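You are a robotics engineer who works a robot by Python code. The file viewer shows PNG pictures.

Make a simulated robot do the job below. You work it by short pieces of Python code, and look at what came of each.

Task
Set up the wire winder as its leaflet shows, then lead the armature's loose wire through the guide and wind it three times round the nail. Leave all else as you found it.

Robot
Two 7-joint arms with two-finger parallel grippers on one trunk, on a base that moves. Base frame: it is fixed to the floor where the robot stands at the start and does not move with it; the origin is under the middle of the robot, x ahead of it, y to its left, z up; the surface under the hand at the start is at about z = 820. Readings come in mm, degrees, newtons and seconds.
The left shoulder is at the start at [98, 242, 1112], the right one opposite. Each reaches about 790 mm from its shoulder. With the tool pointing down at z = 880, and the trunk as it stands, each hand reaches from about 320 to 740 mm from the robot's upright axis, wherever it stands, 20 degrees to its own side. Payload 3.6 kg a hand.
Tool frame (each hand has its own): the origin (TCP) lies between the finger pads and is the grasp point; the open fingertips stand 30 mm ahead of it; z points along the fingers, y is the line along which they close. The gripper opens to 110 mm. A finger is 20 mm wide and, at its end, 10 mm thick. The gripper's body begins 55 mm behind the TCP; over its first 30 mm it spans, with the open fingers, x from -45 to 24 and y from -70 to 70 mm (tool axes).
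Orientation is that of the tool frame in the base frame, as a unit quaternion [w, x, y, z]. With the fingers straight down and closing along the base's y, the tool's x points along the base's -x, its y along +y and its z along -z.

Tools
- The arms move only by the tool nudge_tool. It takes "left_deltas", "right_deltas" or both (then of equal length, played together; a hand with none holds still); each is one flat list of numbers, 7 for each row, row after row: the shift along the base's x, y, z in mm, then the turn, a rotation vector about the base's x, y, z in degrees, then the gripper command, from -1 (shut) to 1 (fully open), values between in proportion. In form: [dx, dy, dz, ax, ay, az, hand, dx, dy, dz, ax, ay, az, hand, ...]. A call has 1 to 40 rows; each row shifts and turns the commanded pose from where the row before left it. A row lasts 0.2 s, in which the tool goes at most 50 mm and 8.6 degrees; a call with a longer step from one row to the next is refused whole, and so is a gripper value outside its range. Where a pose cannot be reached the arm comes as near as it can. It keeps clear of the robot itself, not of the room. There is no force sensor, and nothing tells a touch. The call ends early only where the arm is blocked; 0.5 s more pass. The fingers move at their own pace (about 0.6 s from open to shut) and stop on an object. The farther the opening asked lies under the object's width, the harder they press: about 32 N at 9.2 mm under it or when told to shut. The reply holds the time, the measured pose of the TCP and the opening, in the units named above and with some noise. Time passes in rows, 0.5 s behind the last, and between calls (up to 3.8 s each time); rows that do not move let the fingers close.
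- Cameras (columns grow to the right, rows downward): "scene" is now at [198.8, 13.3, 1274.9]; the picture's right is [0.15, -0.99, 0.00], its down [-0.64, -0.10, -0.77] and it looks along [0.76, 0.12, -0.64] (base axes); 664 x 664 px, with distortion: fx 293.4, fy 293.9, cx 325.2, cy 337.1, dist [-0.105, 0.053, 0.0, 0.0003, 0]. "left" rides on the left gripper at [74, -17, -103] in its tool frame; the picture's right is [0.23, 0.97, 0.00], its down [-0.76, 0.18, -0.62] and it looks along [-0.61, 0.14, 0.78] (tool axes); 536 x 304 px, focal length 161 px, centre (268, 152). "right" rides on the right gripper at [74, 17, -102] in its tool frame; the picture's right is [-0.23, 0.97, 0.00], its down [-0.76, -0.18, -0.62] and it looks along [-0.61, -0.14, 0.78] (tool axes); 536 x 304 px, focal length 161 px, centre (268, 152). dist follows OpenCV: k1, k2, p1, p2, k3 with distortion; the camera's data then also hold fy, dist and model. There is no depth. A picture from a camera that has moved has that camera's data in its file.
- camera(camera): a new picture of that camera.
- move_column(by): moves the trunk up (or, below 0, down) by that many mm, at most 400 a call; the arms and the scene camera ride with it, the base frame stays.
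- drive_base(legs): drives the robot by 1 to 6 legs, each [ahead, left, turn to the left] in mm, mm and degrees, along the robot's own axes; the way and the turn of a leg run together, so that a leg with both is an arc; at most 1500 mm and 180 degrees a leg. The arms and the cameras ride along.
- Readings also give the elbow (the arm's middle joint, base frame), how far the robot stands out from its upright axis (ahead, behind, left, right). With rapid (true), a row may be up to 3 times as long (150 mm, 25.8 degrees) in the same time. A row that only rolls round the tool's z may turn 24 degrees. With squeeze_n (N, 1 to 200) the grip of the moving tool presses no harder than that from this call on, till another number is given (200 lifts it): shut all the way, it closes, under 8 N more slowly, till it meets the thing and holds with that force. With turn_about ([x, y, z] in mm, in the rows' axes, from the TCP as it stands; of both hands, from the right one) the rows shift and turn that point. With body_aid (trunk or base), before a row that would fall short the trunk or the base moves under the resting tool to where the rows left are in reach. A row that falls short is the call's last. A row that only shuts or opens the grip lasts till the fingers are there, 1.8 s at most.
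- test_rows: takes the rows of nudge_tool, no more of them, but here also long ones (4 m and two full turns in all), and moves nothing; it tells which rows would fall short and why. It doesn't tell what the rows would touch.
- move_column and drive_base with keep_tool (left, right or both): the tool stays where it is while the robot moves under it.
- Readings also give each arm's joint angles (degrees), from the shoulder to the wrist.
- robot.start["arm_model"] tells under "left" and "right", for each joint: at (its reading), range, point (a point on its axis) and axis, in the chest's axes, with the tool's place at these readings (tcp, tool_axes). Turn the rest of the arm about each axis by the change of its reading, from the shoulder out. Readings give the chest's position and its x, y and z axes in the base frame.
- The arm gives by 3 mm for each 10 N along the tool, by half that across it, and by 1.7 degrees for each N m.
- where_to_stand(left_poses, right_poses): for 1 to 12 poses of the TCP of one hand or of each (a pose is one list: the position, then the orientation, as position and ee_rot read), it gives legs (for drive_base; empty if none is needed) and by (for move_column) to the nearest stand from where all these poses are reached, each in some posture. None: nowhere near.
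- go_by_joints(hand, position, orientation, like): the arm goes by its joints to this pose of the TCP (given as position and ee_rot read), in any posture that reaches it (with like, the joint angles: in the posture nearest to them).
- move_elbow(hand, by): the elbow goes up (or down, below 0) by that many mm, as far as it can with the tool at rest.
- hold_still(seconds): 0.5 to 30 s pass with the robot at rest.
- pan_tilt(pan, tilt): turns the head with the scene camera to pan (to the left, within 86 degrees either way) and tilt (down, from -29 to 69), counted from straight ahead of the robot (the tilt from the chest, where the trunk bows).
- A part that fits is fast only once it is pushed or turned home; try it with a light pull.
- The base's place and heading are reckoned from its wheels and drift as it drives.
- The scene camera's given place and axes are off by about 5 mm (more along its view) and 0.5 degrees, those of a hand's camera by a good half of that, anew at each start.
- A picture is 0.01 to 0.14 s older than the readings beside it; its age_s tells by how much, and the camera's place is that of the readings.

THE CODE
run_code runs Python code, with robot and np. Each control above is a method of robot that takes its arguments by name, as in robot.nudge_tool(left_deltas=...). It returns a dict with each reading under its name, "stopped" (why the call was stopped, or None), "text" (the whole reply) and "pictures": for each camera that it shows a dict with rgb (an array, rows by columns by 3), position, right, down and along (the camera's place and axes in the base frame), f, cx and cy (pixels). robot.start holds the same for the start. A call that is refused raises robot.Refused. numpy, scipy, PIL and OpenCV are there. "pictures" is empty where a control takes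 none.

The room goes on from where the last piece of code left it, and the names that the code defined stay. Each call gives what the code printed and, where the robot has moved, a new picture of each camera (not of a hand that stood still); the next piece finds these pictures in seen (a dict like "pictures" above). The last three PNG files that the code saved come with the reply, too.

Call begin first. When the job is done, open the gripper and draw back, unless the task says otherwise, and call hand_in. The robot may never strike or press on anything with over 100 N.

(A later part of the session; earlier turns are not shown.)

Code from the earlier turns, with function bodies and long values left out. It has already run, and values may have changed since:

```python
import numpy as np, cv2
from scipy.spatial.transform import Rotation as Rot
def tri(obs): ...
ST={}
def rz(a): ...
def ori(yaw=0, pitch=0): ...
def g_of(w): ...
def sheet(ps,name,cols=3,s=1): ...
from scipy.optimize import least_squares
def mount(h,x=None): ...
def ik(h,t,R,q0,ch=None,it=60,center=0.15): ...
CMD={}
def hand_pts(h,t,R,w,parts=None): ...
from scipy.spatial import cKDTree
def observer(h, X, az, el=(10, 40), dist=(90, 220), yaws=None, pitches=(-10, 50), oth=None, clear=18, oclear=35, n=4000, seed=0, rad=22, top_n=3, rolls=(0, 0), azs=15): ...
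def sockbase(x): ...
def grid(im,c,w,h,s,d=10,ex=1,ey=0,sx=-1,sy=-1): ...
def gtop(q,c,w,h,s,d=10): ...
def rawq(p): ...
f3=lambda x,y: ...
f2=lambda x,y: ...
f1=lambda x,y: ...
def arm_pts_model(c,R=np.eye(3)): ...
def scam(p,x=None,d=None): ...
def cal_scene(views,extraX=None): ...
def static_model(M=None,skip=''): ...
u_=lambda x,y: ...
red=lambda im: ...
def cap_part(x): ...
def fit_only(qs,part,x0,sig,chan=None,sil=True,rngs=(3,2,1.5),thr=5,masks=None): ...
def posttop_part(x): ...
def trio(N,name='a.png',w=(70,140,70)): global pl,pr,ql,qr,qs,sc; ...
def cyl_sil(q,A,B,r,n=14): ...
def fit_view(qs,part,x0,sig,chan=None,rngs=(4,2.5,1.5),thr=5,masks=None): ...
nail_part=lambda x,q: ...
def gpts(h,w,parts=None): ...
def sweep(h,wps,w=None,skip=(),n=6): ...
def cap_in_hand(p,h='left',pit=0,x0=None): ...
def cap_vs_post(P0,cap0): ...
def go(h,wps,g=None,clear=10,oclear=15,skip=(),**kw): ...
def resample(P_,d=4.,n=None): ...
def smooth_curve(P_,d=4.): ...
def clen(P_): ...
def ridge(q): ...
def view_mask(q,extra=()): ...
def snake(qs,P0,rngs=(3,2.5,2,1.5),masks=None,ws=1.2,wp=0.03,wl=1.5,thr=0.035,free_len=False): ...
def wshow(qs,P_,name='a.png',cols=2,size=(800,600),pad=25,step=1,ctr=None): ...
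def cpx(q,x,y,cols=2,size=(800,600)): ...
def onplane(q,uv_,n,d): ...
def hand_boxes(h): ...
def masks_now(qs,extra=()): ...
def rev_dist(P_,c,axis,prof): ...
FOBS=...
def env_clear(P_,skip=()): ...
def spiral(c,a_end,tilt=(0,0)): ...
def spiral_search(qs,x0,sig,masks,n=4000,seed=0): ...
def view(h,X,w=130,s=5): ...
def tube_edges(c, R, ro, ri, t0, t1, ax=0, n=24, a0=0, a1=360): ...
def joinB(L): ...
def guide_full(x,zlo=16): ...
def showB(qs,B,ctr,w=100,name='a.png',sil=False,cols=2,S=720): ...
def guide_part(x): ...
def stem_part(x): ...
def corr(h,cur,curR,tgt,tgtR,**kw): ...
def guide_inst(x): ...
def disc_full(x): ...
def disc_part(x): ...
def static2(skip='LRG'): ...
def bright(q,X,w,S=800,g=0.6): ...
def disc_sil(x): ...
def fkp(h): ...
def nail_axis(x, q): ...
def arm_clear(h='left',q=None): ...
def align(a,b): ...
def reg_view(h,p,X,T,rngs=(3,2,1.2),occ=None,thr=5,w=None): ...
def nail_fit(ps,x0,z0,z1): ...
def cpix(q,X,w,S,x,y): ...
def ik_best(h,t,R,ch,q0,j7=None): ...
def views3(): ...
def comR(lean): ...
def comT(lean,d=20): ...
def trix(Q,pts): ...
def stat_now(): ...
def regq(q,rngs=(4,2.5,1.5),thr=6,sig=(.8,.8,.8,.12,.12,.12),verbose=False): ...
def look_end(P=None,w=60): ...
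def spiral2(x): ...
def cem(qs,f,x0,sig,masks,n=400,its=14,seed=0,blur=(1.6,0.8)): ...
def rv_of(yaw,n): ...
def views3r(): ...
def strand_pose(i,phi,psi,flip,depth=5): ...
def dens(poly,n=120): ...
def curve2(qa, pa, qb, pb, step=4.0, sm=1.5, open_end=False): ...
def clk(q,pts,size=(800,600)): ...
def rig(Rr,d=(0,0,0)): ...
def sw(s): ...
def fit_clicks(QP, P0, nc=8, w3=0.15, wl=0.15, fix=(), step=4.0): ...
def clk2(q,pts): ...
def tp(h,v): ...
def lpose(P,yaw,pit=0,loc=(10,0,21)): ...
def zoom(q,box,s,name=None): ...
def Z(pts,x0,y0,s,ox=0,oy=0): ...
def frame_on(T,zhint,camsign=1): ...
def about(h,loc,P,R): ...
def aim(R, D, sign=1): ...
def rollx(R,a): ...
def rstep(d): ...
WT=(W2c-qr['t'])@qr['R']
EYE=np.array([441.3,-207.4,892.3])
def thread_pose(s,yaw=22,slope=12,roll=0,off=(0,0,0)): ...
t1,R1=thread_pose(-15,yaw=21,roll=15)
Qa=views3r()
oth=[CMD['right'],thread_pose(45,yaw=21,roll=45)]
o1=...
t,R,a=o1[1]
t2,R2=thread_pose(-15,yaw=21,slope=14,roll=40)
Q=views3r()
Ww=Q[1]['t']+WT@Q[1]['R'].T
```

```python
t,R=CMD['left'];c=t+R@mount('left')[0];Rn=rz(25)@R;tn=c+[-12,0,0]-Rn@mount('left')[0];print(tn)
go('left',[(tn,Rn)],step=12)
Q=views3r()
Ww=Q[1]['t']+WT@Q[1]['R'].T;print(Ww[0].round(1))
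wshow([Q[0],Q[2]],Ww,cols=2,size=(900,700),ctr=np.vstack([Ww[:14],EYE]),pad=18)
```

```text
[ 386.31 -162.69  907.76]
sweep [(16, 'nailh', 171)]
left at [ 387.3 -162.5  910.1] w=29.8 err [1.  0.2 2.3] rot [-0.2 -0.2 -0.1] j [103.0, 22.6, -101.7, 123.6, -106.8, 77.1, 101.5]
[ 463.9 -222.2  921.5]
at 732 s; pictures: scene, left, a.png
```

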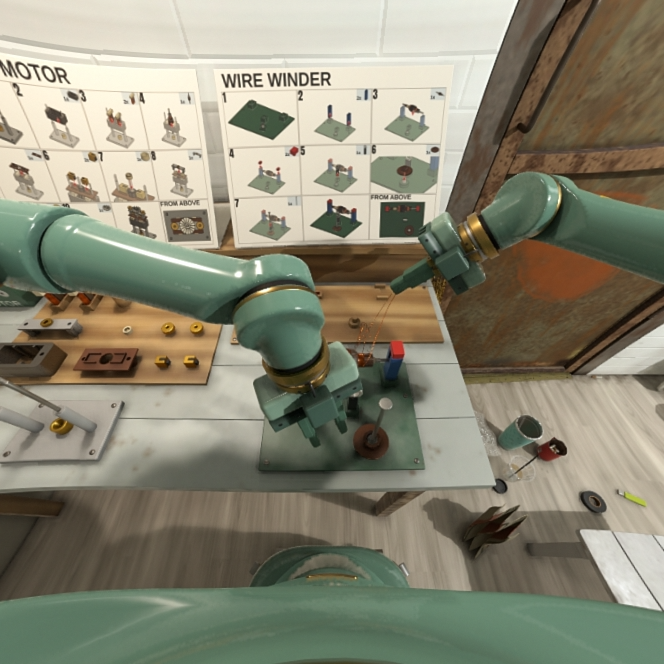

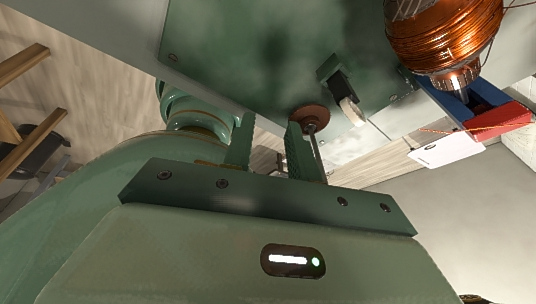

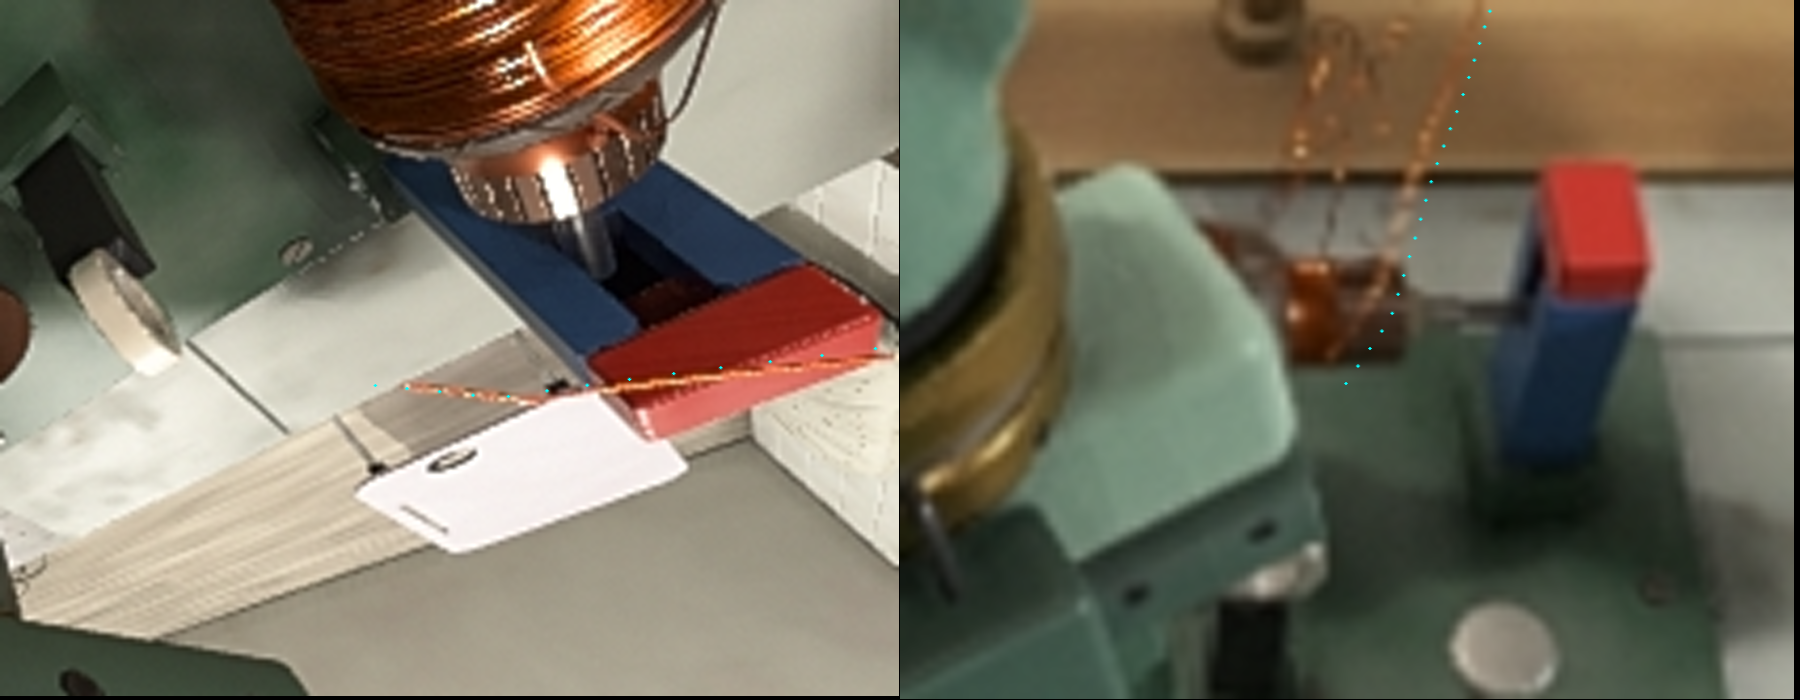

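```python
S9=(900,700)
TIP,e=tri([(Q[0],*cpx(Q[0],405,385,size=S9)),(Q[2],*cpx(Q[2],1329,358,size=S9))]);print(TIP.round(1),e,Ww[0].round(1))
KN,e=tri([(Q[0],*cpx(Q[0],545,403,size=S9)),(Q[2],*cpx(Q[2],1380,288,size=S9))]);print(KN.round(1),e,Ww[4].round(1))
P0=resample(np.vstack([KN,Ww[8:]]),4)
Wm=fit_clicks([(Q[0],clk(Q[0],[(545,403),(640,387),(740,375),(880,356)],S9)),(Q[2],clk(Q[2],[(1380,288),(1398,232),(1418,150),(1450,85),(1480,5)],S9))],P0,nc=6,fix=[(0,KN,.3),(5,Ww[-1],1.)])
W2c=resample(np.vstack([TIP,Wm]),4);WT=(W2c-Q[1]['t'])@Q[1]['R'];print(WT[::4].round(1),clen(WT))
t,R=CMD['left'];go('left',[(t+[-5,42,0],R)],step=12)
print('hand cmd vs seen',(Q[1]['t']-CMD['right'][0]).round(1),Rot.from_matrix(Q[1]['R']@CMD['right'][1].T).as_rotvec(degrees=True).round(2))
```

```text
[ 466.7 -218.9  925.4] [array([0.1, 0. ]), array([-0.,  0.])] [ 463.9 -222.2  921.5]
[ 477.7 -228.6  932.2] [array([0.4, 0. ]), array([-0. ,  0.1])] [ 475.4 -231.1  927.8]
rms 0.12 len 149.0
[[-151.3   22.3   74.9]
 [-139.6   19.9   64. ]
 [-125.1   15.    58.7]
 [-110.7   10.8   52.9]
 [ -96.1    7.2   46.9]
 [ -81.4    4.3   41.1]
 [ -66.3    2.1   35.8]
 [ -51.     0.7   30.8]
 [ -35.5   -0.1   26.3]
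 [ -19.9   -0.1   22.1]
 [  -4.2    0.5   18.5]] 165.46057092528244
sweep [(22, 'nailh', 177)]
left at [ 382.3 -119.5  909.4] w=29.8 err [1.  1.2 1.6] rot [-0.2 -0.1 -0.3] j [103.6, 31.1, -103.1, 129.9, -107.6, 77.1, 99.1]
hand cmd vs seen [-0.6 -1.9  1.5] [-0.02  0.1   0.1 ]
at 733 s; pictures: scene, left
```

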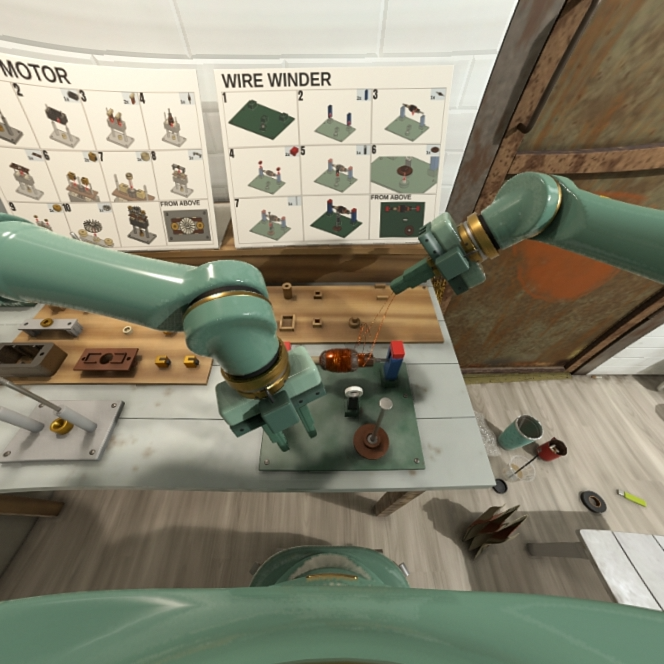

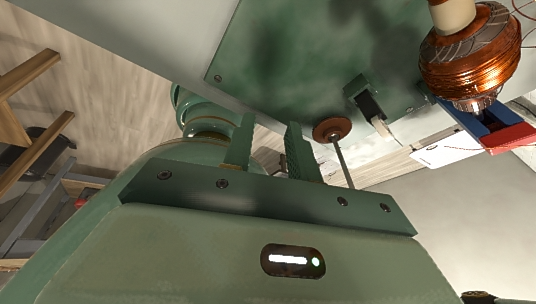

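```python
BR=np.array([-0.6,-1.9,1.5]);TP=dict(yaw=20,slope=13,roll=38)
for s in (-12,0,8,16,30,45,52):
    t,R=thread_pose(s,**TP);Ww=t+WT@R.T;print(s,t.round(),env_clear(hand_pts('right',t,R,0)),FOBS['arm'](Ww).min().round(1),Ww[0].round())
t,R=thread_pose(-12,**TP)
go('right',[(t-BR+[3,-1,6],R),(t-BR,R)],step=6,astep=3)
robot.hold_still(seconds=0.5)
Q=views3r()
Ww=Q[1]['t']+WT@Q[1]['R'].T;print(Ww[0].round(1))
wshow([Q[0],Q[2]],np.vstack([Ww,EYE]),cols=2,size=S9,ctr=np.vstack([Ww[:14],EYE]),pad=18)
```

```text
-12 [ 597. -291.  934.] (np.float64(66.1656583955902), 'postR') 13.9 [ 450. -213.  897.]
0 [ 588. -285.  929.] (np.float64(56.793931991661026), 'postR') 11.5 [ 441. -207.  892.]
8 [ 582. -281.  926.] (np.float64(50.96670220635335), 'postR') 9.3 [ 436. -203.  889.]
16 [ 576. -277.  923.] (np.float64(44.71869463154038), 'postR') 7.2 [ 430. -198.  885.]
30 [ 565. -269.  923.] (np.float64(32.95842825663989), 'postR') 7.3 [ 417. -195.  881.]
45 [ 551. -262.  923.] (np.float64(19.802153039119656), 'postR') 7.4 [ 403. -192.  876.]
52 [ 545. -259.  924.] (np.float64(13.490239658397357), 'postR') 7.3 [ 397. -191.  873.]
sweep [(70, 'postR', 191), (67, 'postR', 190)]
right at [ 597.  -291.4  932.6] w=0.0 err [-0.7 -2.   0.1] rot [ 0.  0. -0.] j [89.3, 45.9, -85.7, 95.9, -85.5, 64.4, 42.8]
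[ 450.2 -212.7  896.7]
at 735 s; pictures: scene, right, a.png
```

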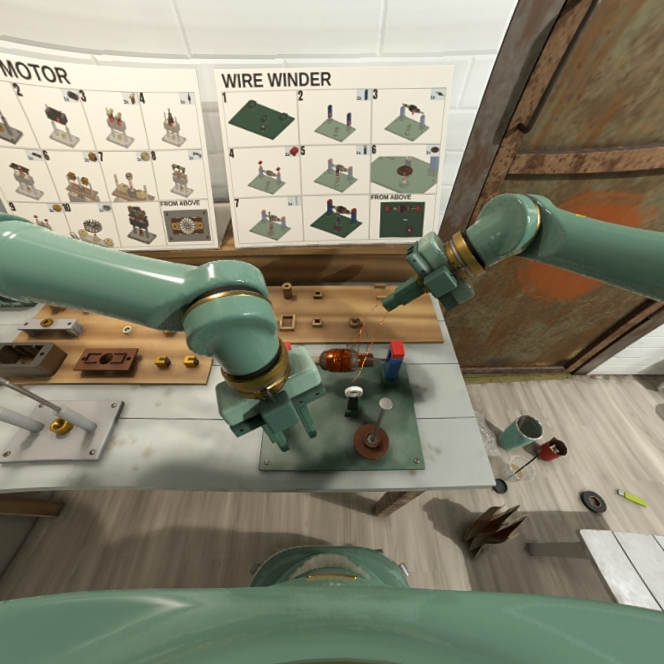

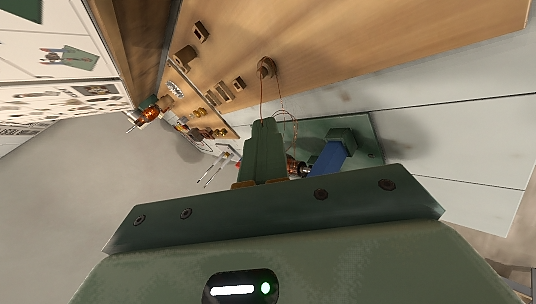

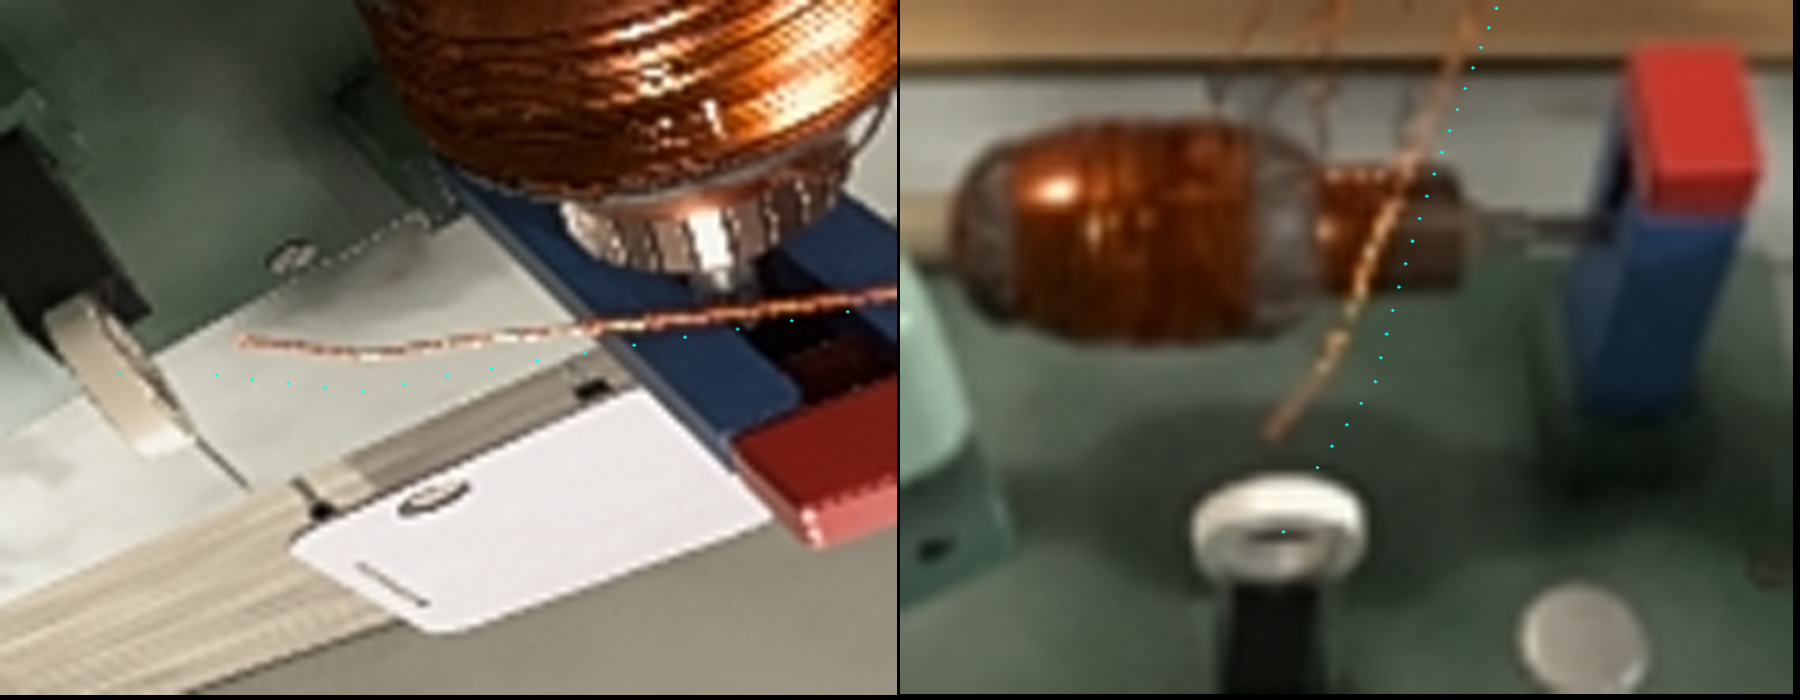

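```python
def upd_WT(Q,cl,cs):
    # cl, cs: clicks (tip, knee, further points) in left and scene tiles
    global WT
    Ww=Q[1]['t']+WT@Q[1]['R'].T
    TIP,e=tri([(Q[0],*cpx(Q[0],*cl[0],size=S9)),(Q[2],*cpx(Q[2],*cs[0],size=S9))]);print('tip',TIP.round(1),e,'pred',Ww[0].round(1))
    g=WT[-1].copy()
    def m(z): return Q[1]['t']+(g+(WT-g)@Rot.from_rotvec([0,z[0],z[1]]).as_matrix().T+[z[2],0,z[3]])@Q[1]['R'].T
    z=least_squares(lambda z:np.r_[m(z)[0]-TIP,z[2]*0.3,z[3]*0.5],np.zeros(4)).x;print('turn',np.degrees(z[:2]).round(1),'shift',z[2:].round(1))
    Wn=m(z);WT=(Wn-Q[1]['t'])@Q[1]['R'];return Wn
Wn=upd_WT(Q,[(238,341)],[(1270,437)])
wshow([Q[0],Q[2]],np.vstack([Wn,EYE]),'b.png',cols=2,size=S9,ctr=np.vstack([Ww[:14],EYE]),pad=18)
t,R=thread_pose(-6,**TP)
go('right',[(t-BR,R)],step=4,astep=2)
robot.hold_still(seconds=0.5)
Q=views3r()
Ww=Q[1]['t']+WT@Q[1]['R'].T;print(Ww[0].round(1))
wshow([Q[0],Q[2]],np.vstack([Ww,EYE]),cols=2,size=S9,ctr=np.vstack([Ww[:14],EYE]),pad=18)
```

```text
tip [ 454.7 -205.5  897.9] [array([0.1, 0. ]), array([-0. ,  0.1])] pred [ 450.2 -212.7  896.7]
turn [1.6 2.8] shift [ 0.9 -0.1]
sweep [(62, 'postR', 185)]
right at [ 591.1 -288.7  931.2] w=0.0 err [-1.5 -2.6  0.6] rot [ 0.2 -0.1 -0.2] j [89.5, 45.3, -86.2, 95.9, -85.6, 65.7, 40.4]
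[ 446.3 -209.5  893.8]
at 737 s; pictures: scene, right, b.png, a.png
```

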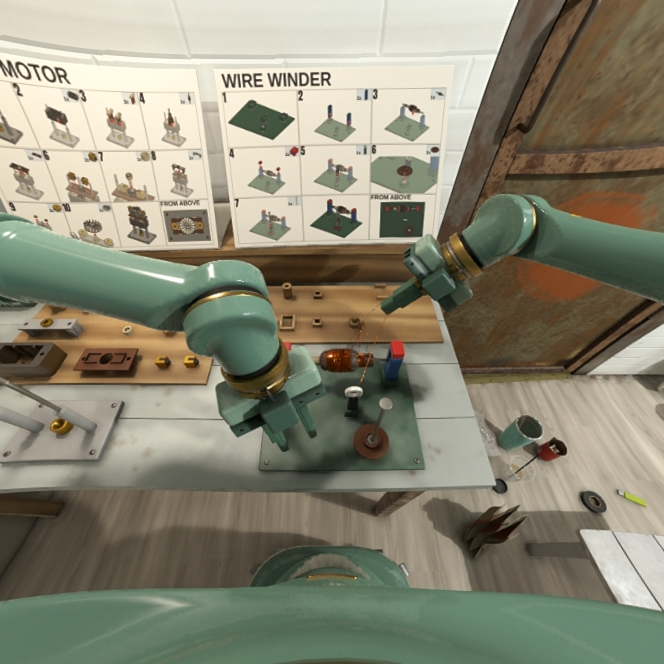

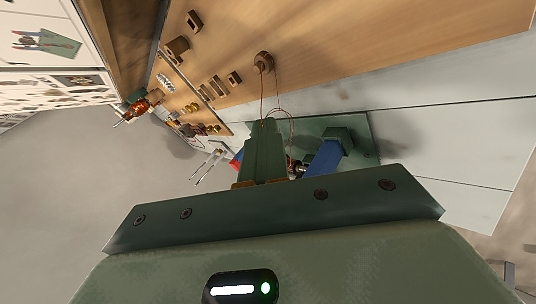

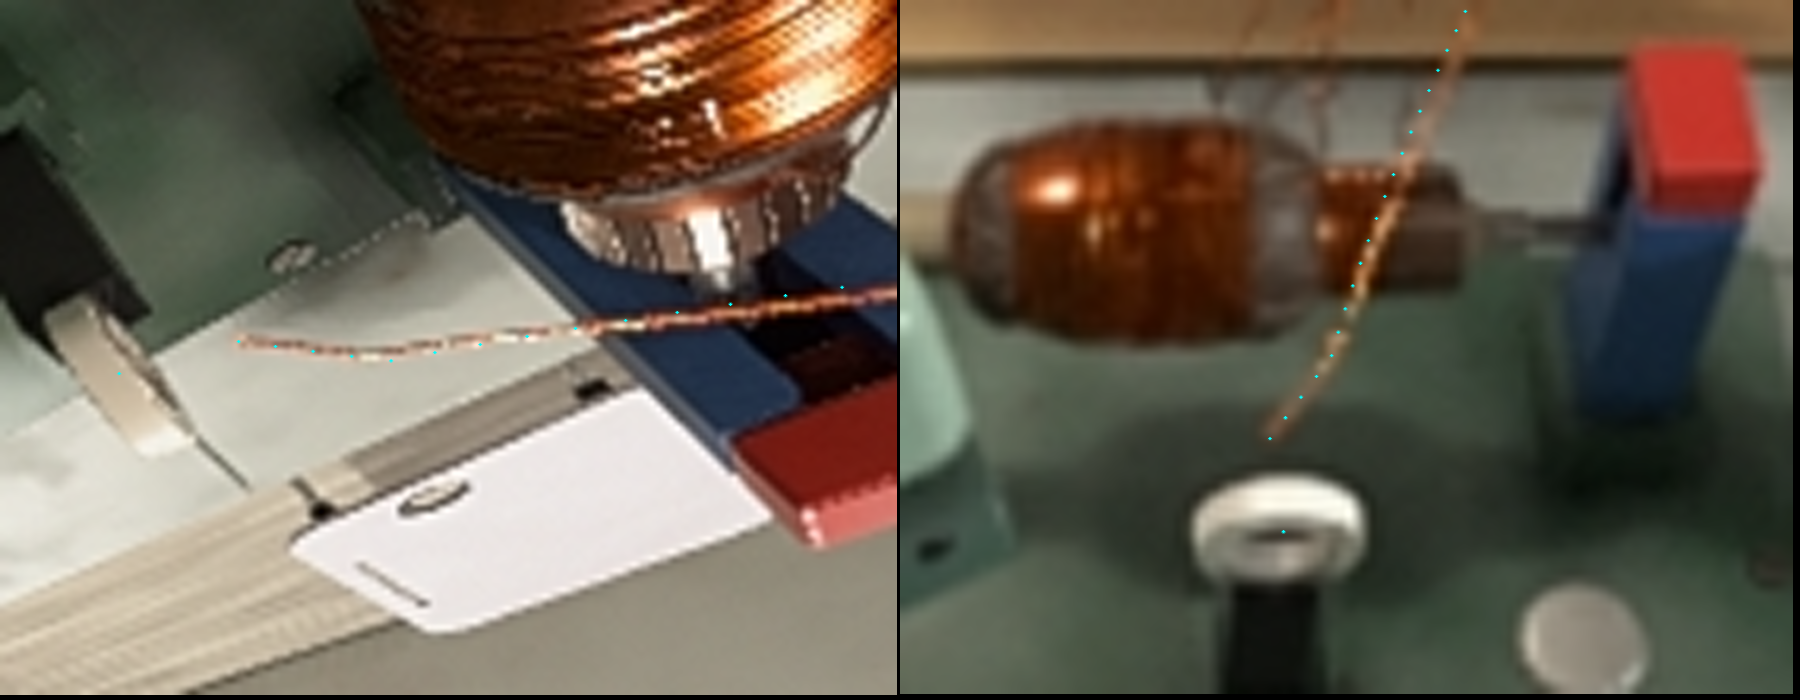

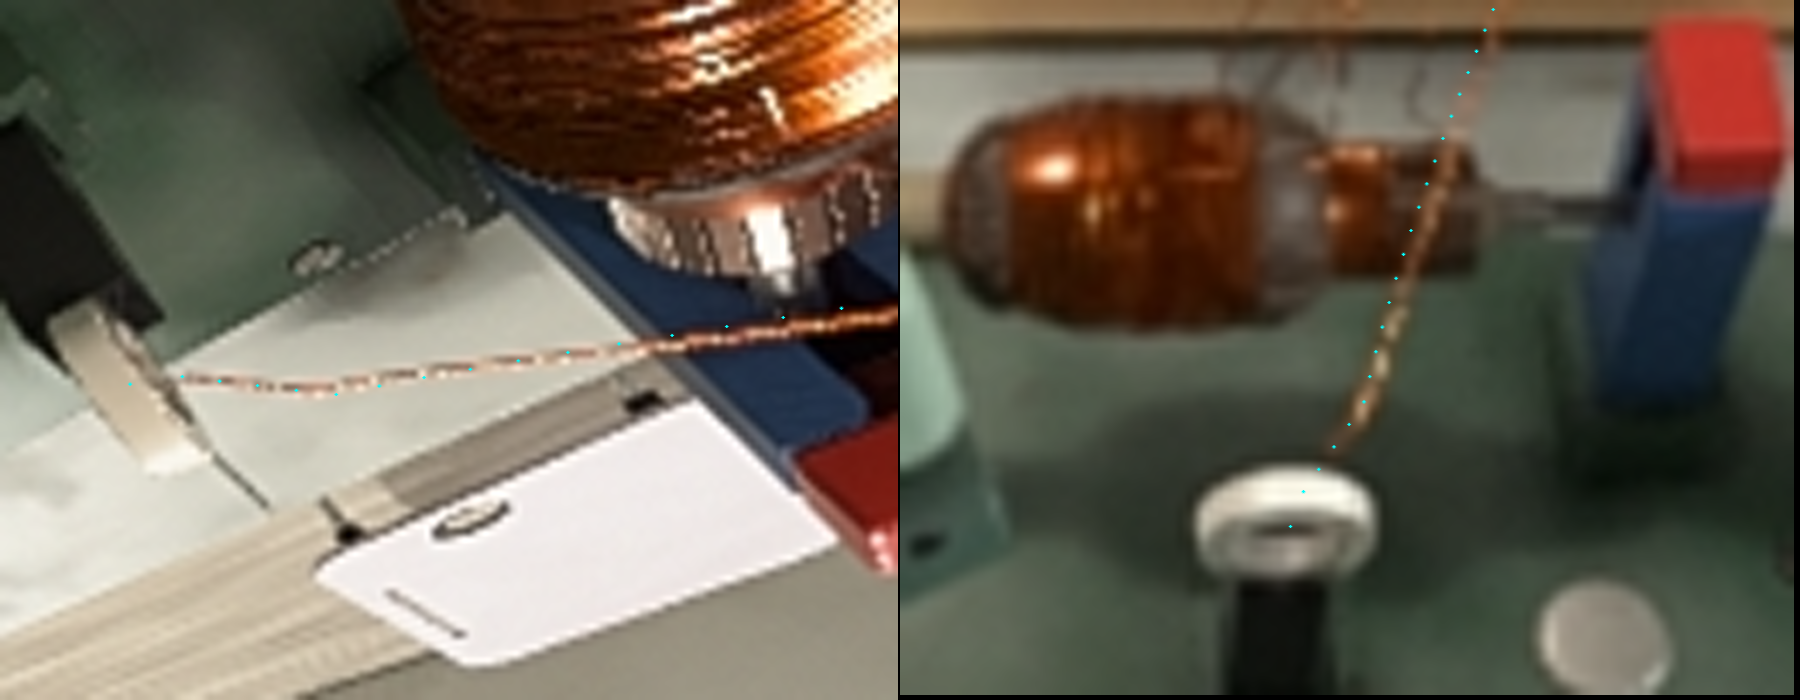

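```python
wps=[]
for s in (0,6,12,20):
    t,R=thread_pose(s,**TP);wps.append((t-BR,R))
go('right',wps,step=3,astep=2)
robot.hold_still(seconds=0.5)
Q=views3r()
Ww=Q[1]['t']+WT@Q[1]['R'].T;print(Ww[0].round(1))
wshow([Q[0],Q[2]],np.vstack([Ww,EYE]),cols=2,size=S9,ctr=np.vstack([Ww[:18],EYE]),pad=18)
```

```text
sweep [(57, 'postR', 180), (53, 'postR', 176), (49, 'postR', 171), (42, 'postR', 163)]
right at [ 573.5 -275.4  921.2] w=0.0 err [ 0.4 -2.8 -0.5] rot [-0.1 -0.1  0.1] j [88.6, 45.6, -87.0, 100.7, -88.6, 62.6, 45.5]
[ 427.1 -198.   883. ]
at 740 s; pictures: scene, right, a.png
```

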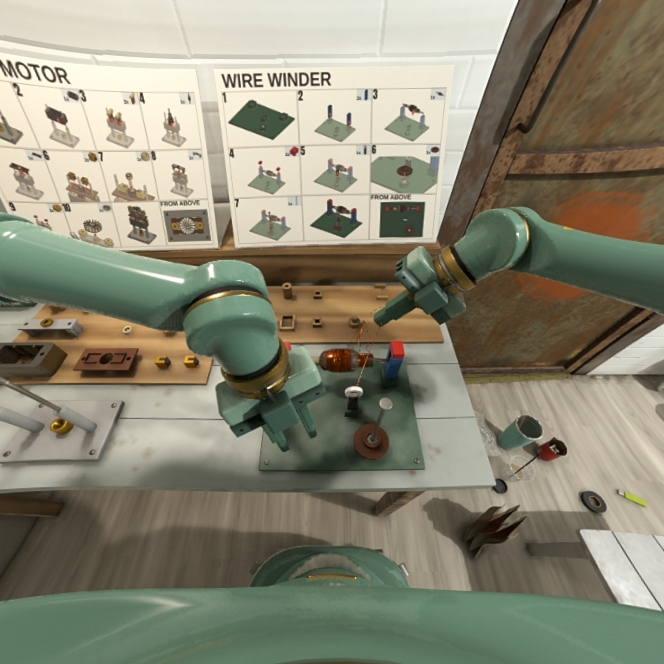

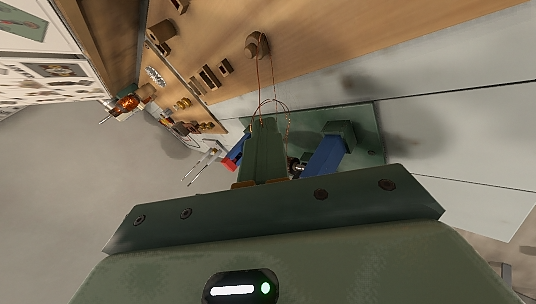

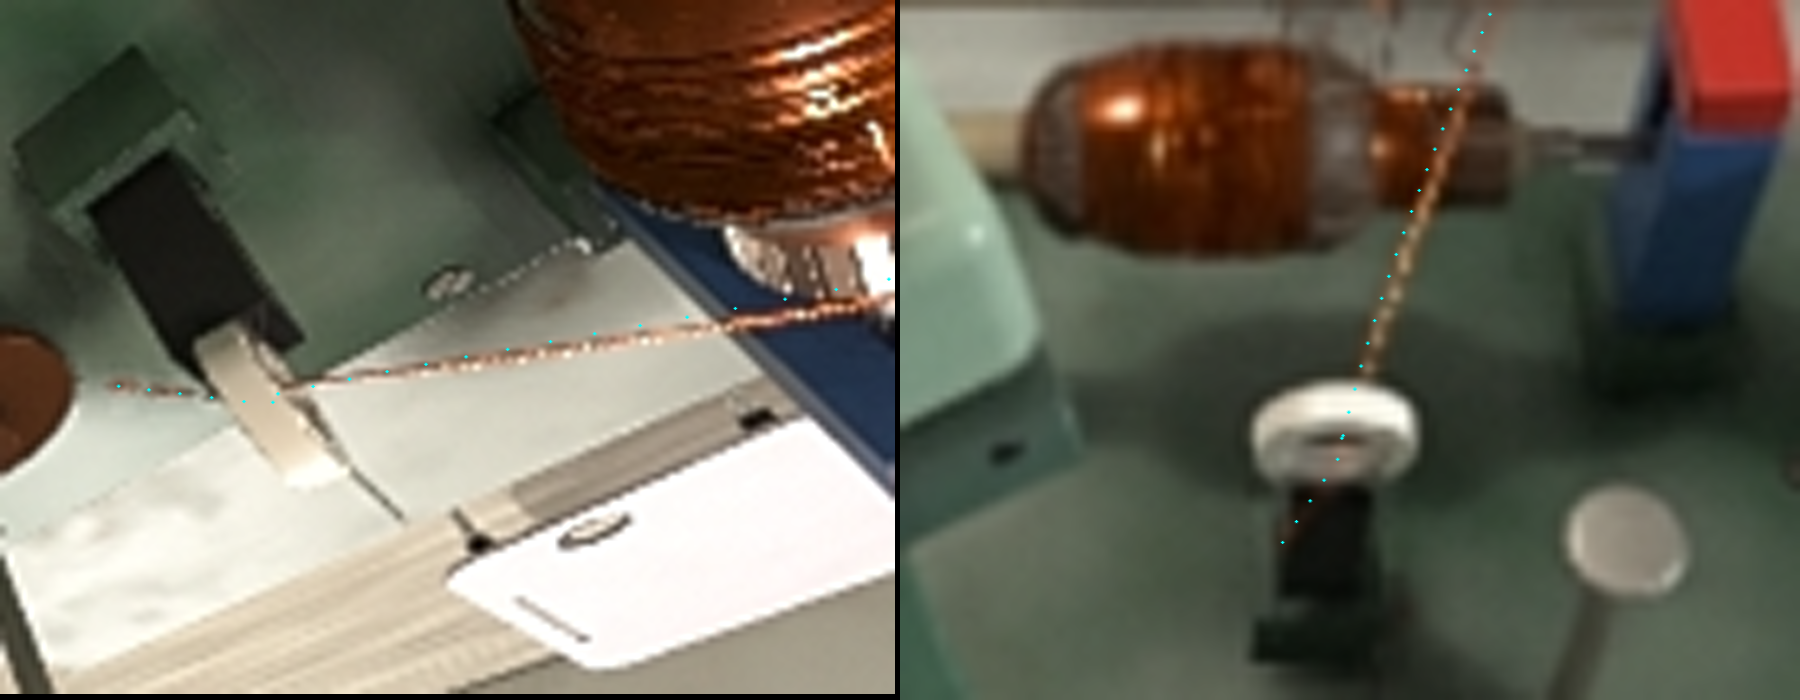

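```python
TP=dict(yaw=19,slope=11.5,roll=38);wps=[]
for s in (30,40,51):
    t,R=thread_pose(s,**TP);wps.append((t-BR,R))
go('right',wps,step=4,astep=2)
robot.hold_still(seconds=0.5)
Q=views3r()
Ww=Q[1]['t']+WT@Q[1]['R'].T;print(Ww[:16:2].round(1))
wshow([Q[0],Q[2]],np.vstack([Ww,EYE]),cols=2,size=S9,ctr=np.vstack([Ww[:24],EYE]),pad=18)
zoom(Q[2],(300,270,480,430),6,'b.png');zoom(Q[1],(180,20,400,190),5,'c.png')
```

```text
sweep [(35, 'postR', 153), (27, 'postR', 142), (17, 'postR', 129)]
right at [ 545.8 -257.5  918.7] w=0.0 err [-1.5 -1.8 -0.6] rot [-0.3  0.  -0.1] j [89.2, 45.1, -88.5, 106.4, -92.9, 61.4, 49.4]
[[ 397.6 -190.8  873.2]
 [ 403.4 -194.7  877.1]
 [ 409.2 -198.6  881.1]
 [ 416.8 -200.   883.4]
 [ 424.4 -201.7  885.8]
 [ 431.9 -203.6  888.1]
 [ 439.3 -205.6  890.5]
 [ 446.7 -207.8  892.8]]
at 742 s; pictures: scene, right, a.png, b.png, c.png
```

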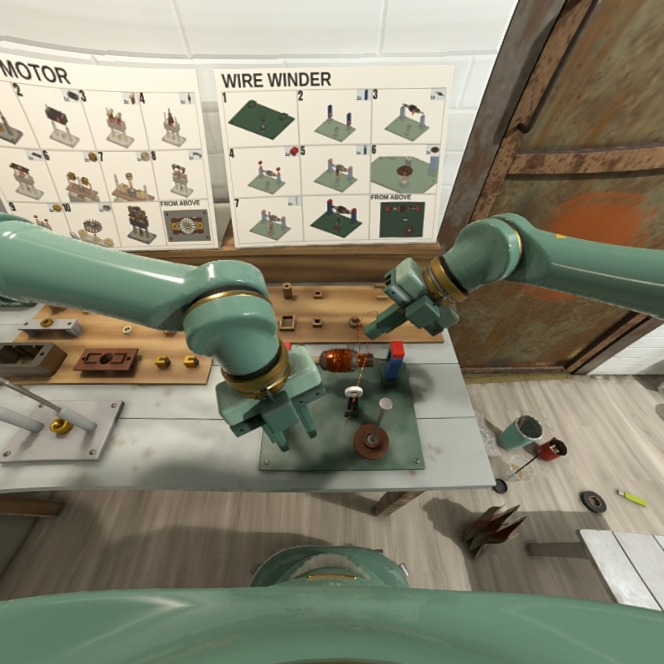

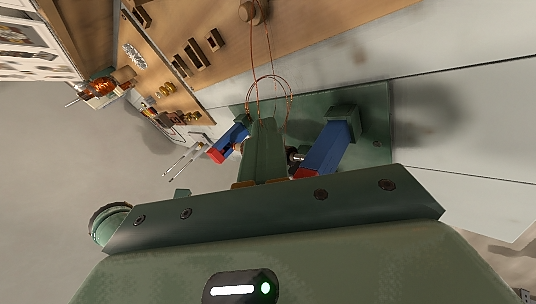

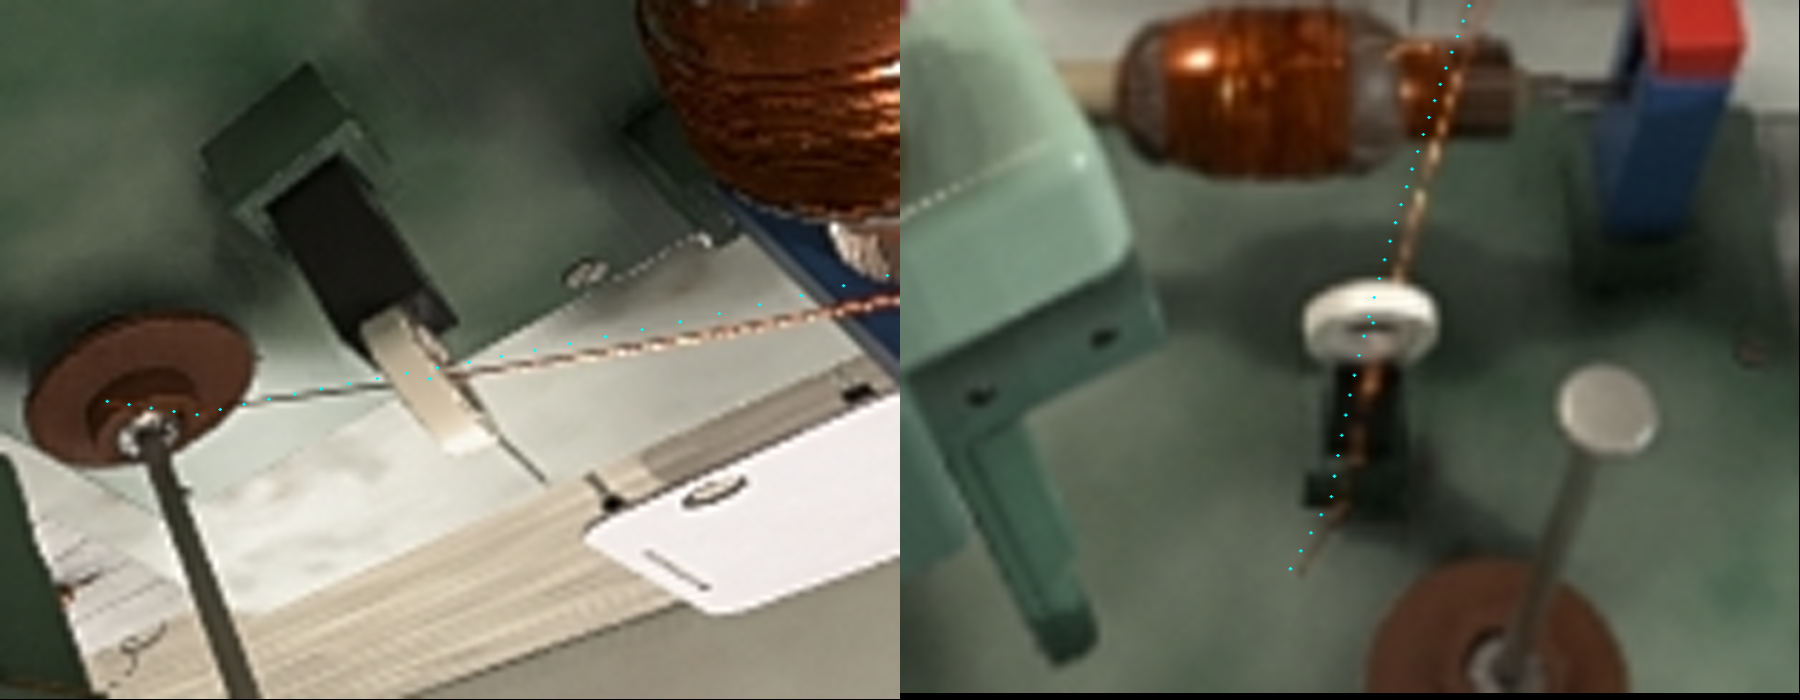

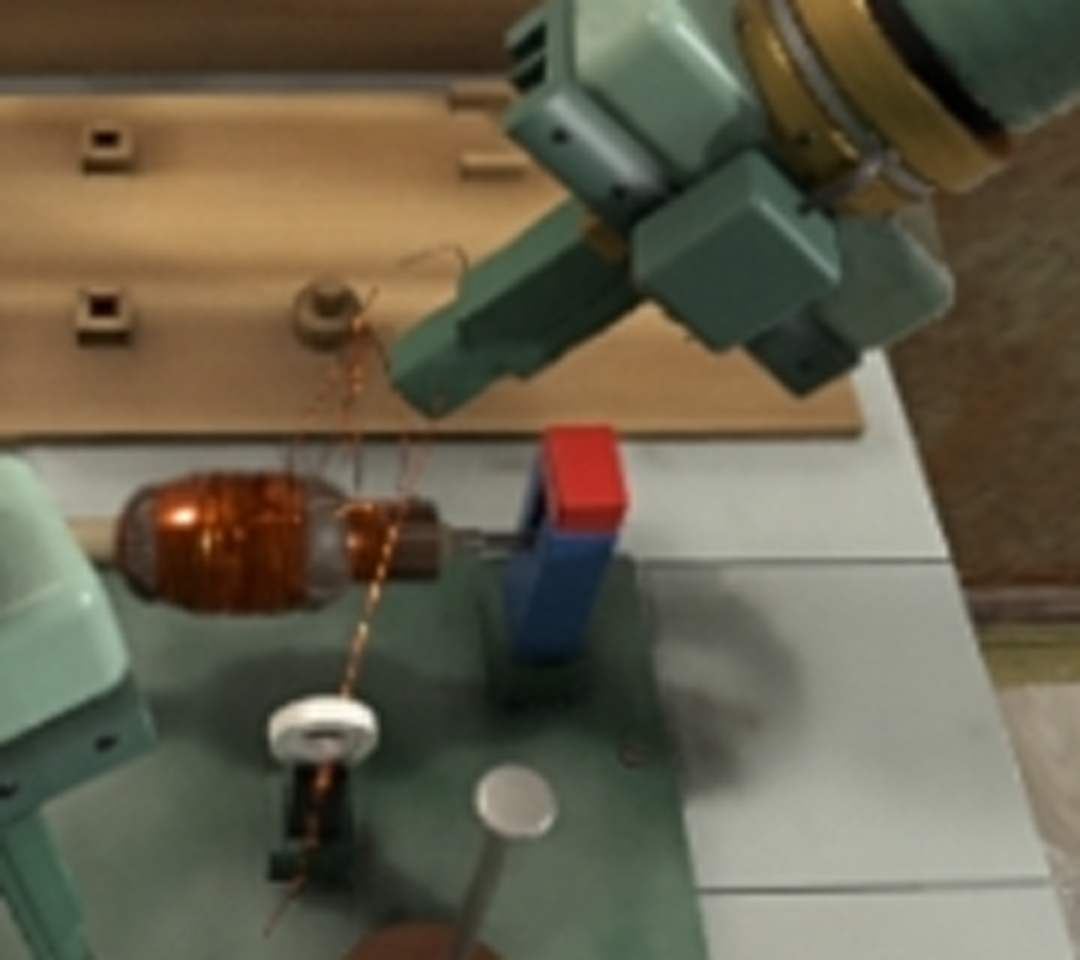

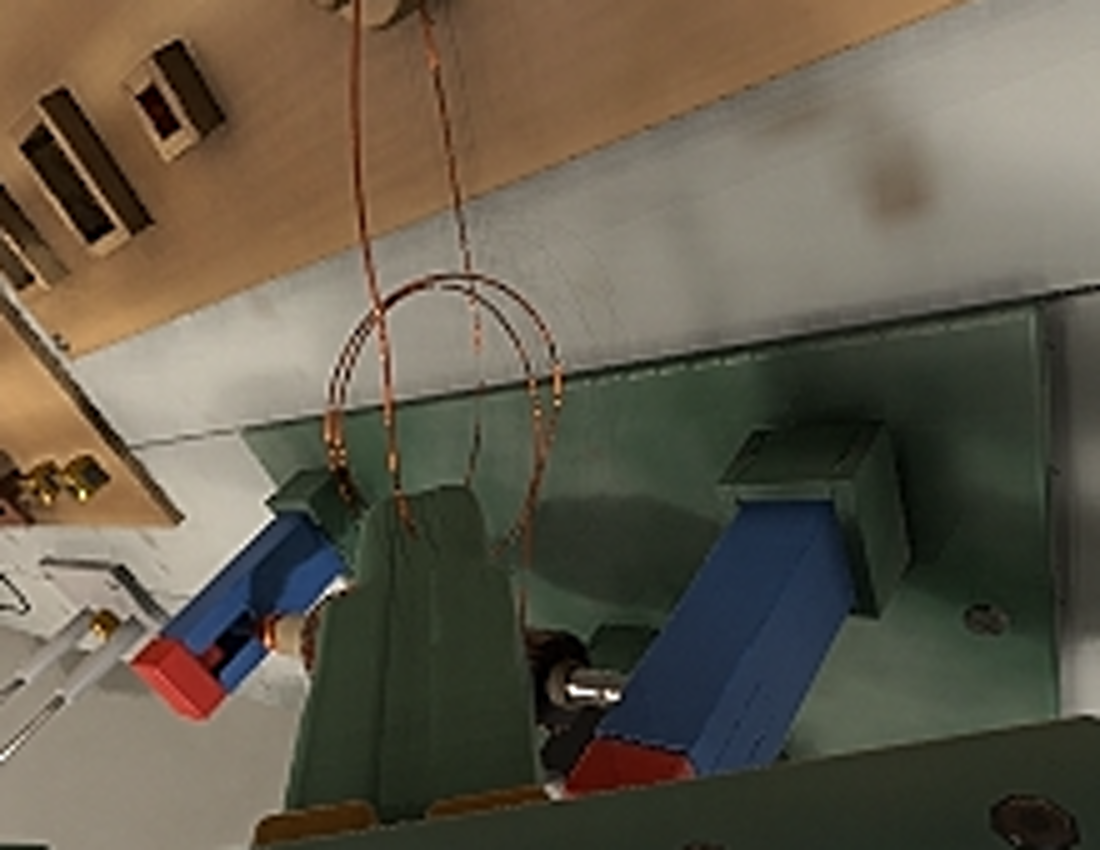

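```python
KN,e=tri([(Q[0],*cpx(Q[0],197,416,size=S9)),(Q[2],*cpx(Q[2],1347,508,size=S9))]);print(KN.round(1),e)
Wm=fit_clicks([(Q[0],clk(Q[0],[(197,416),(250,404),(370,385),(480,368),(700,330),(890,300)],S9)),(Q[2],clk(Q[2],[(1347,508),(1362,440),(1377,370),(1402,270),(1435,150),(1460,70)],S9))],Ww[4:30],nc=5,fix=[(0,KN,.3)])
print(Wm[::3].round(1))
G=Wm[1];T=Wm[6]-Wm[0];yw=np.degrees(np.arctan2(-T[1],-T[0]))%360;print(G,T,yw)
for pit in (-15,0,10):
  for ro in (-25,-35,-45):
    R=Rot.from_rotvec(np.array([np.cos(np.radians(yw-180)),np.sin(np.radians(yw-180)),0])*np.radians(ro)).as_matrix()@ori(yw,pit);t=G-R@np.array([0,0,17.])
    q,err,mar,elb=ik('left',t,R,ST['left_joint angles']);ec=env_clear(hand_pts('left',t,R,26))
    oc=cKDTree(hand_pts('right',*CMD['right'],0)).query(hand_pts('left',t,R,26))[0].min()
    print(pit,ro,R[:,2].round(2),round(ec[0]),ec[1],round(oc),q.round(),round(mar),arm_clear('left',q)[0])
```

```text
[ 407.9 -202.   878.9] [array([-0.2, -0. ]), array([ 0.1, -0.1])]
rms 0.05 len 93.0
[[ 407.9 -201.9  878.9]
 [ 419.1 -204.6  882.4]
 [ 430.3 -207.5  886.1]
 [ 441.3 -210.6  889.9]
 [ 452.4 -213.8  893.6]
 [ 463.5 -217.1  897.1]
 [ 474.6 -220.6  900.4]
 [ 485.6 -224.4  903.8]]
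[ 411.65 -202.82  880.  ] [22.4  -5.57  7.22] 166.04629585379627
-15 -25 [ 0.15 -0.46 -0.88] 7 nailh 98 [ 102.   23. -108.  132. -141.   65.   92.] 12 107
-15 -35 [ 0.12 -0.6  -0.79] 8 guide 111 [  90.   31. -101.  133. -144.   59.   87.] 11 43
-15 -45 [ 0.09 -0.73 -0.68] 8 guide 117 [  78.   38.  -94.  133. -142.   51.   81.] 11 -9
0 -25 [-0.1  -0.41 -0.91] 6 nailh 74 [  98.   23. -102.  121. -114.   65.   67.] 23 94
0 -35 [-0.14 -0.56 -0.82] 8 nail 88 [  92.   30.  -99.  123. -112.   57.   63.] 21 54
0 -45 [-0.17 -0.69 -0.71] 9 nail 96 [  86.   35.  -96.  122. -105.   48.   55.] 22 21
10 -25 [-0.27 -0.36 -0.89] 7 nailh 62 [  96.   22.  -99.  113. -102.   71.   51.] 31 89
10 -35 [-0.3  -0.51 -0.81] 3 postL 69 [ 90.  28. -96. 114. -98.  64.  46.] 30 51
10 -45 [-0.34 -0.63 -0.7 ] -3 postL 74 [ 84.  32. -93. 114. -91.  58.  37.] 30 17
at 742 s; pictures: none, as the robot has not moved
```

```python
TIPw=KN+(Ww[0]-Ww[4]);Wt=resample(np.vstack([TIPw,Wm]),2);rng=np.random.default_rng(1);out=[]
RT=cKDTree(hand_pts('right',*CMD['right'],0))
for k in range(900):
    yw=rng.uniform(148,168);pit=rng.uniform(-20,8);ro=rng.uniform(-40,-20);i=rng.integers(6,9)
    R=Rot.from_rotvec(np.array([np.cos(np.radians(yw-180)),np.sin(np.radians(yw-180)),0])*np.radians(ro)).as_matrix()@ori(yw,pit);t=Wt[i]-R@np.array([0,0,19.])
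    ec=env_clear(hand_pts('left',t,R,20));out.append((ec[0],ec[1],yw,pit,ro,i,t,R))
out.sort(key=lambda o:-o[0]);n=0
for o in out[:200]:
    q,err,mar,elb=ik('left',o[6],o[7],ST['left_joint angles']);ac=arm_clear('left',q)[0]
    if ac>60 and mar>12:
        print(round(o[0],1),o[1],np.round(o[2:6]),o[6].round(),q.round(),round(mar),ac);n+=1
        if n==1: BEST=o
    if n>7: break
```

```text
12.3 nail [149.  -8. -30.   6.] [ 408. -191.  893.] [  95.   28. -101.  123. -112.   59.   50.] 21 70
12.3 nail [152.  -2. -31.   6.] [ 409. -191.  893.] [  94.   27.  -99.  119. -105.   63.   44.] 25 68
12.2 nail [149.  -8. -31.   6.] [ 408. -190.  893.] [  94.   29. -101.  124. -113.   58.   50.] 20 67
12.2 nail [150.  -7. -27.   6.] [ 407. -191.  894.] [  97.   26. -102.  123. -113.   62.   52.] 21 83
12.2 nail [148.  -8. -28.   6.] [ 407. -191.  893.] [  96.   27. -101.  123. -113.   61.   50.] 21 78
12.2 nail [152.  -3. -28.   6.] [ 408. -191.  894.] [  96.   26. -100.  121. -109.   63.   49.] 23 78
12.2 nail [149.  -6. -30.   6.] [ 408. -191.  893.] [  95.   27. -100.  122. -110.   61.   47.] 22 72
12.2 nail [154.   5. -31.   6.] [ 411. -192.  893.] [  93.   25.  -98.  115. -100.   68.   39.] 29 72
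at 742 s; pictures: none, as the robot has not moved
```

```python
def lori(yw,pit,ro): return Rot.from_rotvec(np.array([np.cos(np.radians(yw-180)),np.sin(np.radians(yw-180)),0])*np.radians(ro)).as_matrix()@ori(yw,pit)
Rg=lori(153,-6,-29);G=Wt[6];tg=G-Rg@np.array([0,0,18.]);BL=np.array([1,0.3,1.8])
go('left',[(tg-Rg[:,2]*75,Rg),(tg-BL-Rg[:,2]*30,Rg)],g=g_of(22),step=15);print(arm_clear())
Q=views3r();ql=Q[0]
print('wire in tool',((Wt[:14:2]-ql['t'])@ql['R']).round(1))
wshow([Q[0],Q[2]],np.vstack([Wt[::2],EYE]),cols=2,size=S9,ctr=np.vstack([Wt[:30],EYE]),pad=25)
```

```text
sweep [(38, 'ring', 109), (20, 'ring', 82)]
left at [ 411.  -178.1  918.5] w=22.1 err [ 1.  -0.7  1.6] rot [-0.2  0.2 -0.1] j [100.3, 30.0, -101.2, 125.4, -107.9, 60.3, 52.5]
(94, array([ 438.,  199., 1133.]))
wire in tool [[-12.   -5.2  53. ]
 [ -8.4  -3.8  51.8]
 [ -4.8  -2.5  50.6]
 [ -1.2  -1.1  49.5]
 [  2.5   0.2  48.3]
 [  6.3  -0.1  47.3]
 [ 10.2  -0.3  46.2]]
at 745 s; pictures: scene, left, a.png
```

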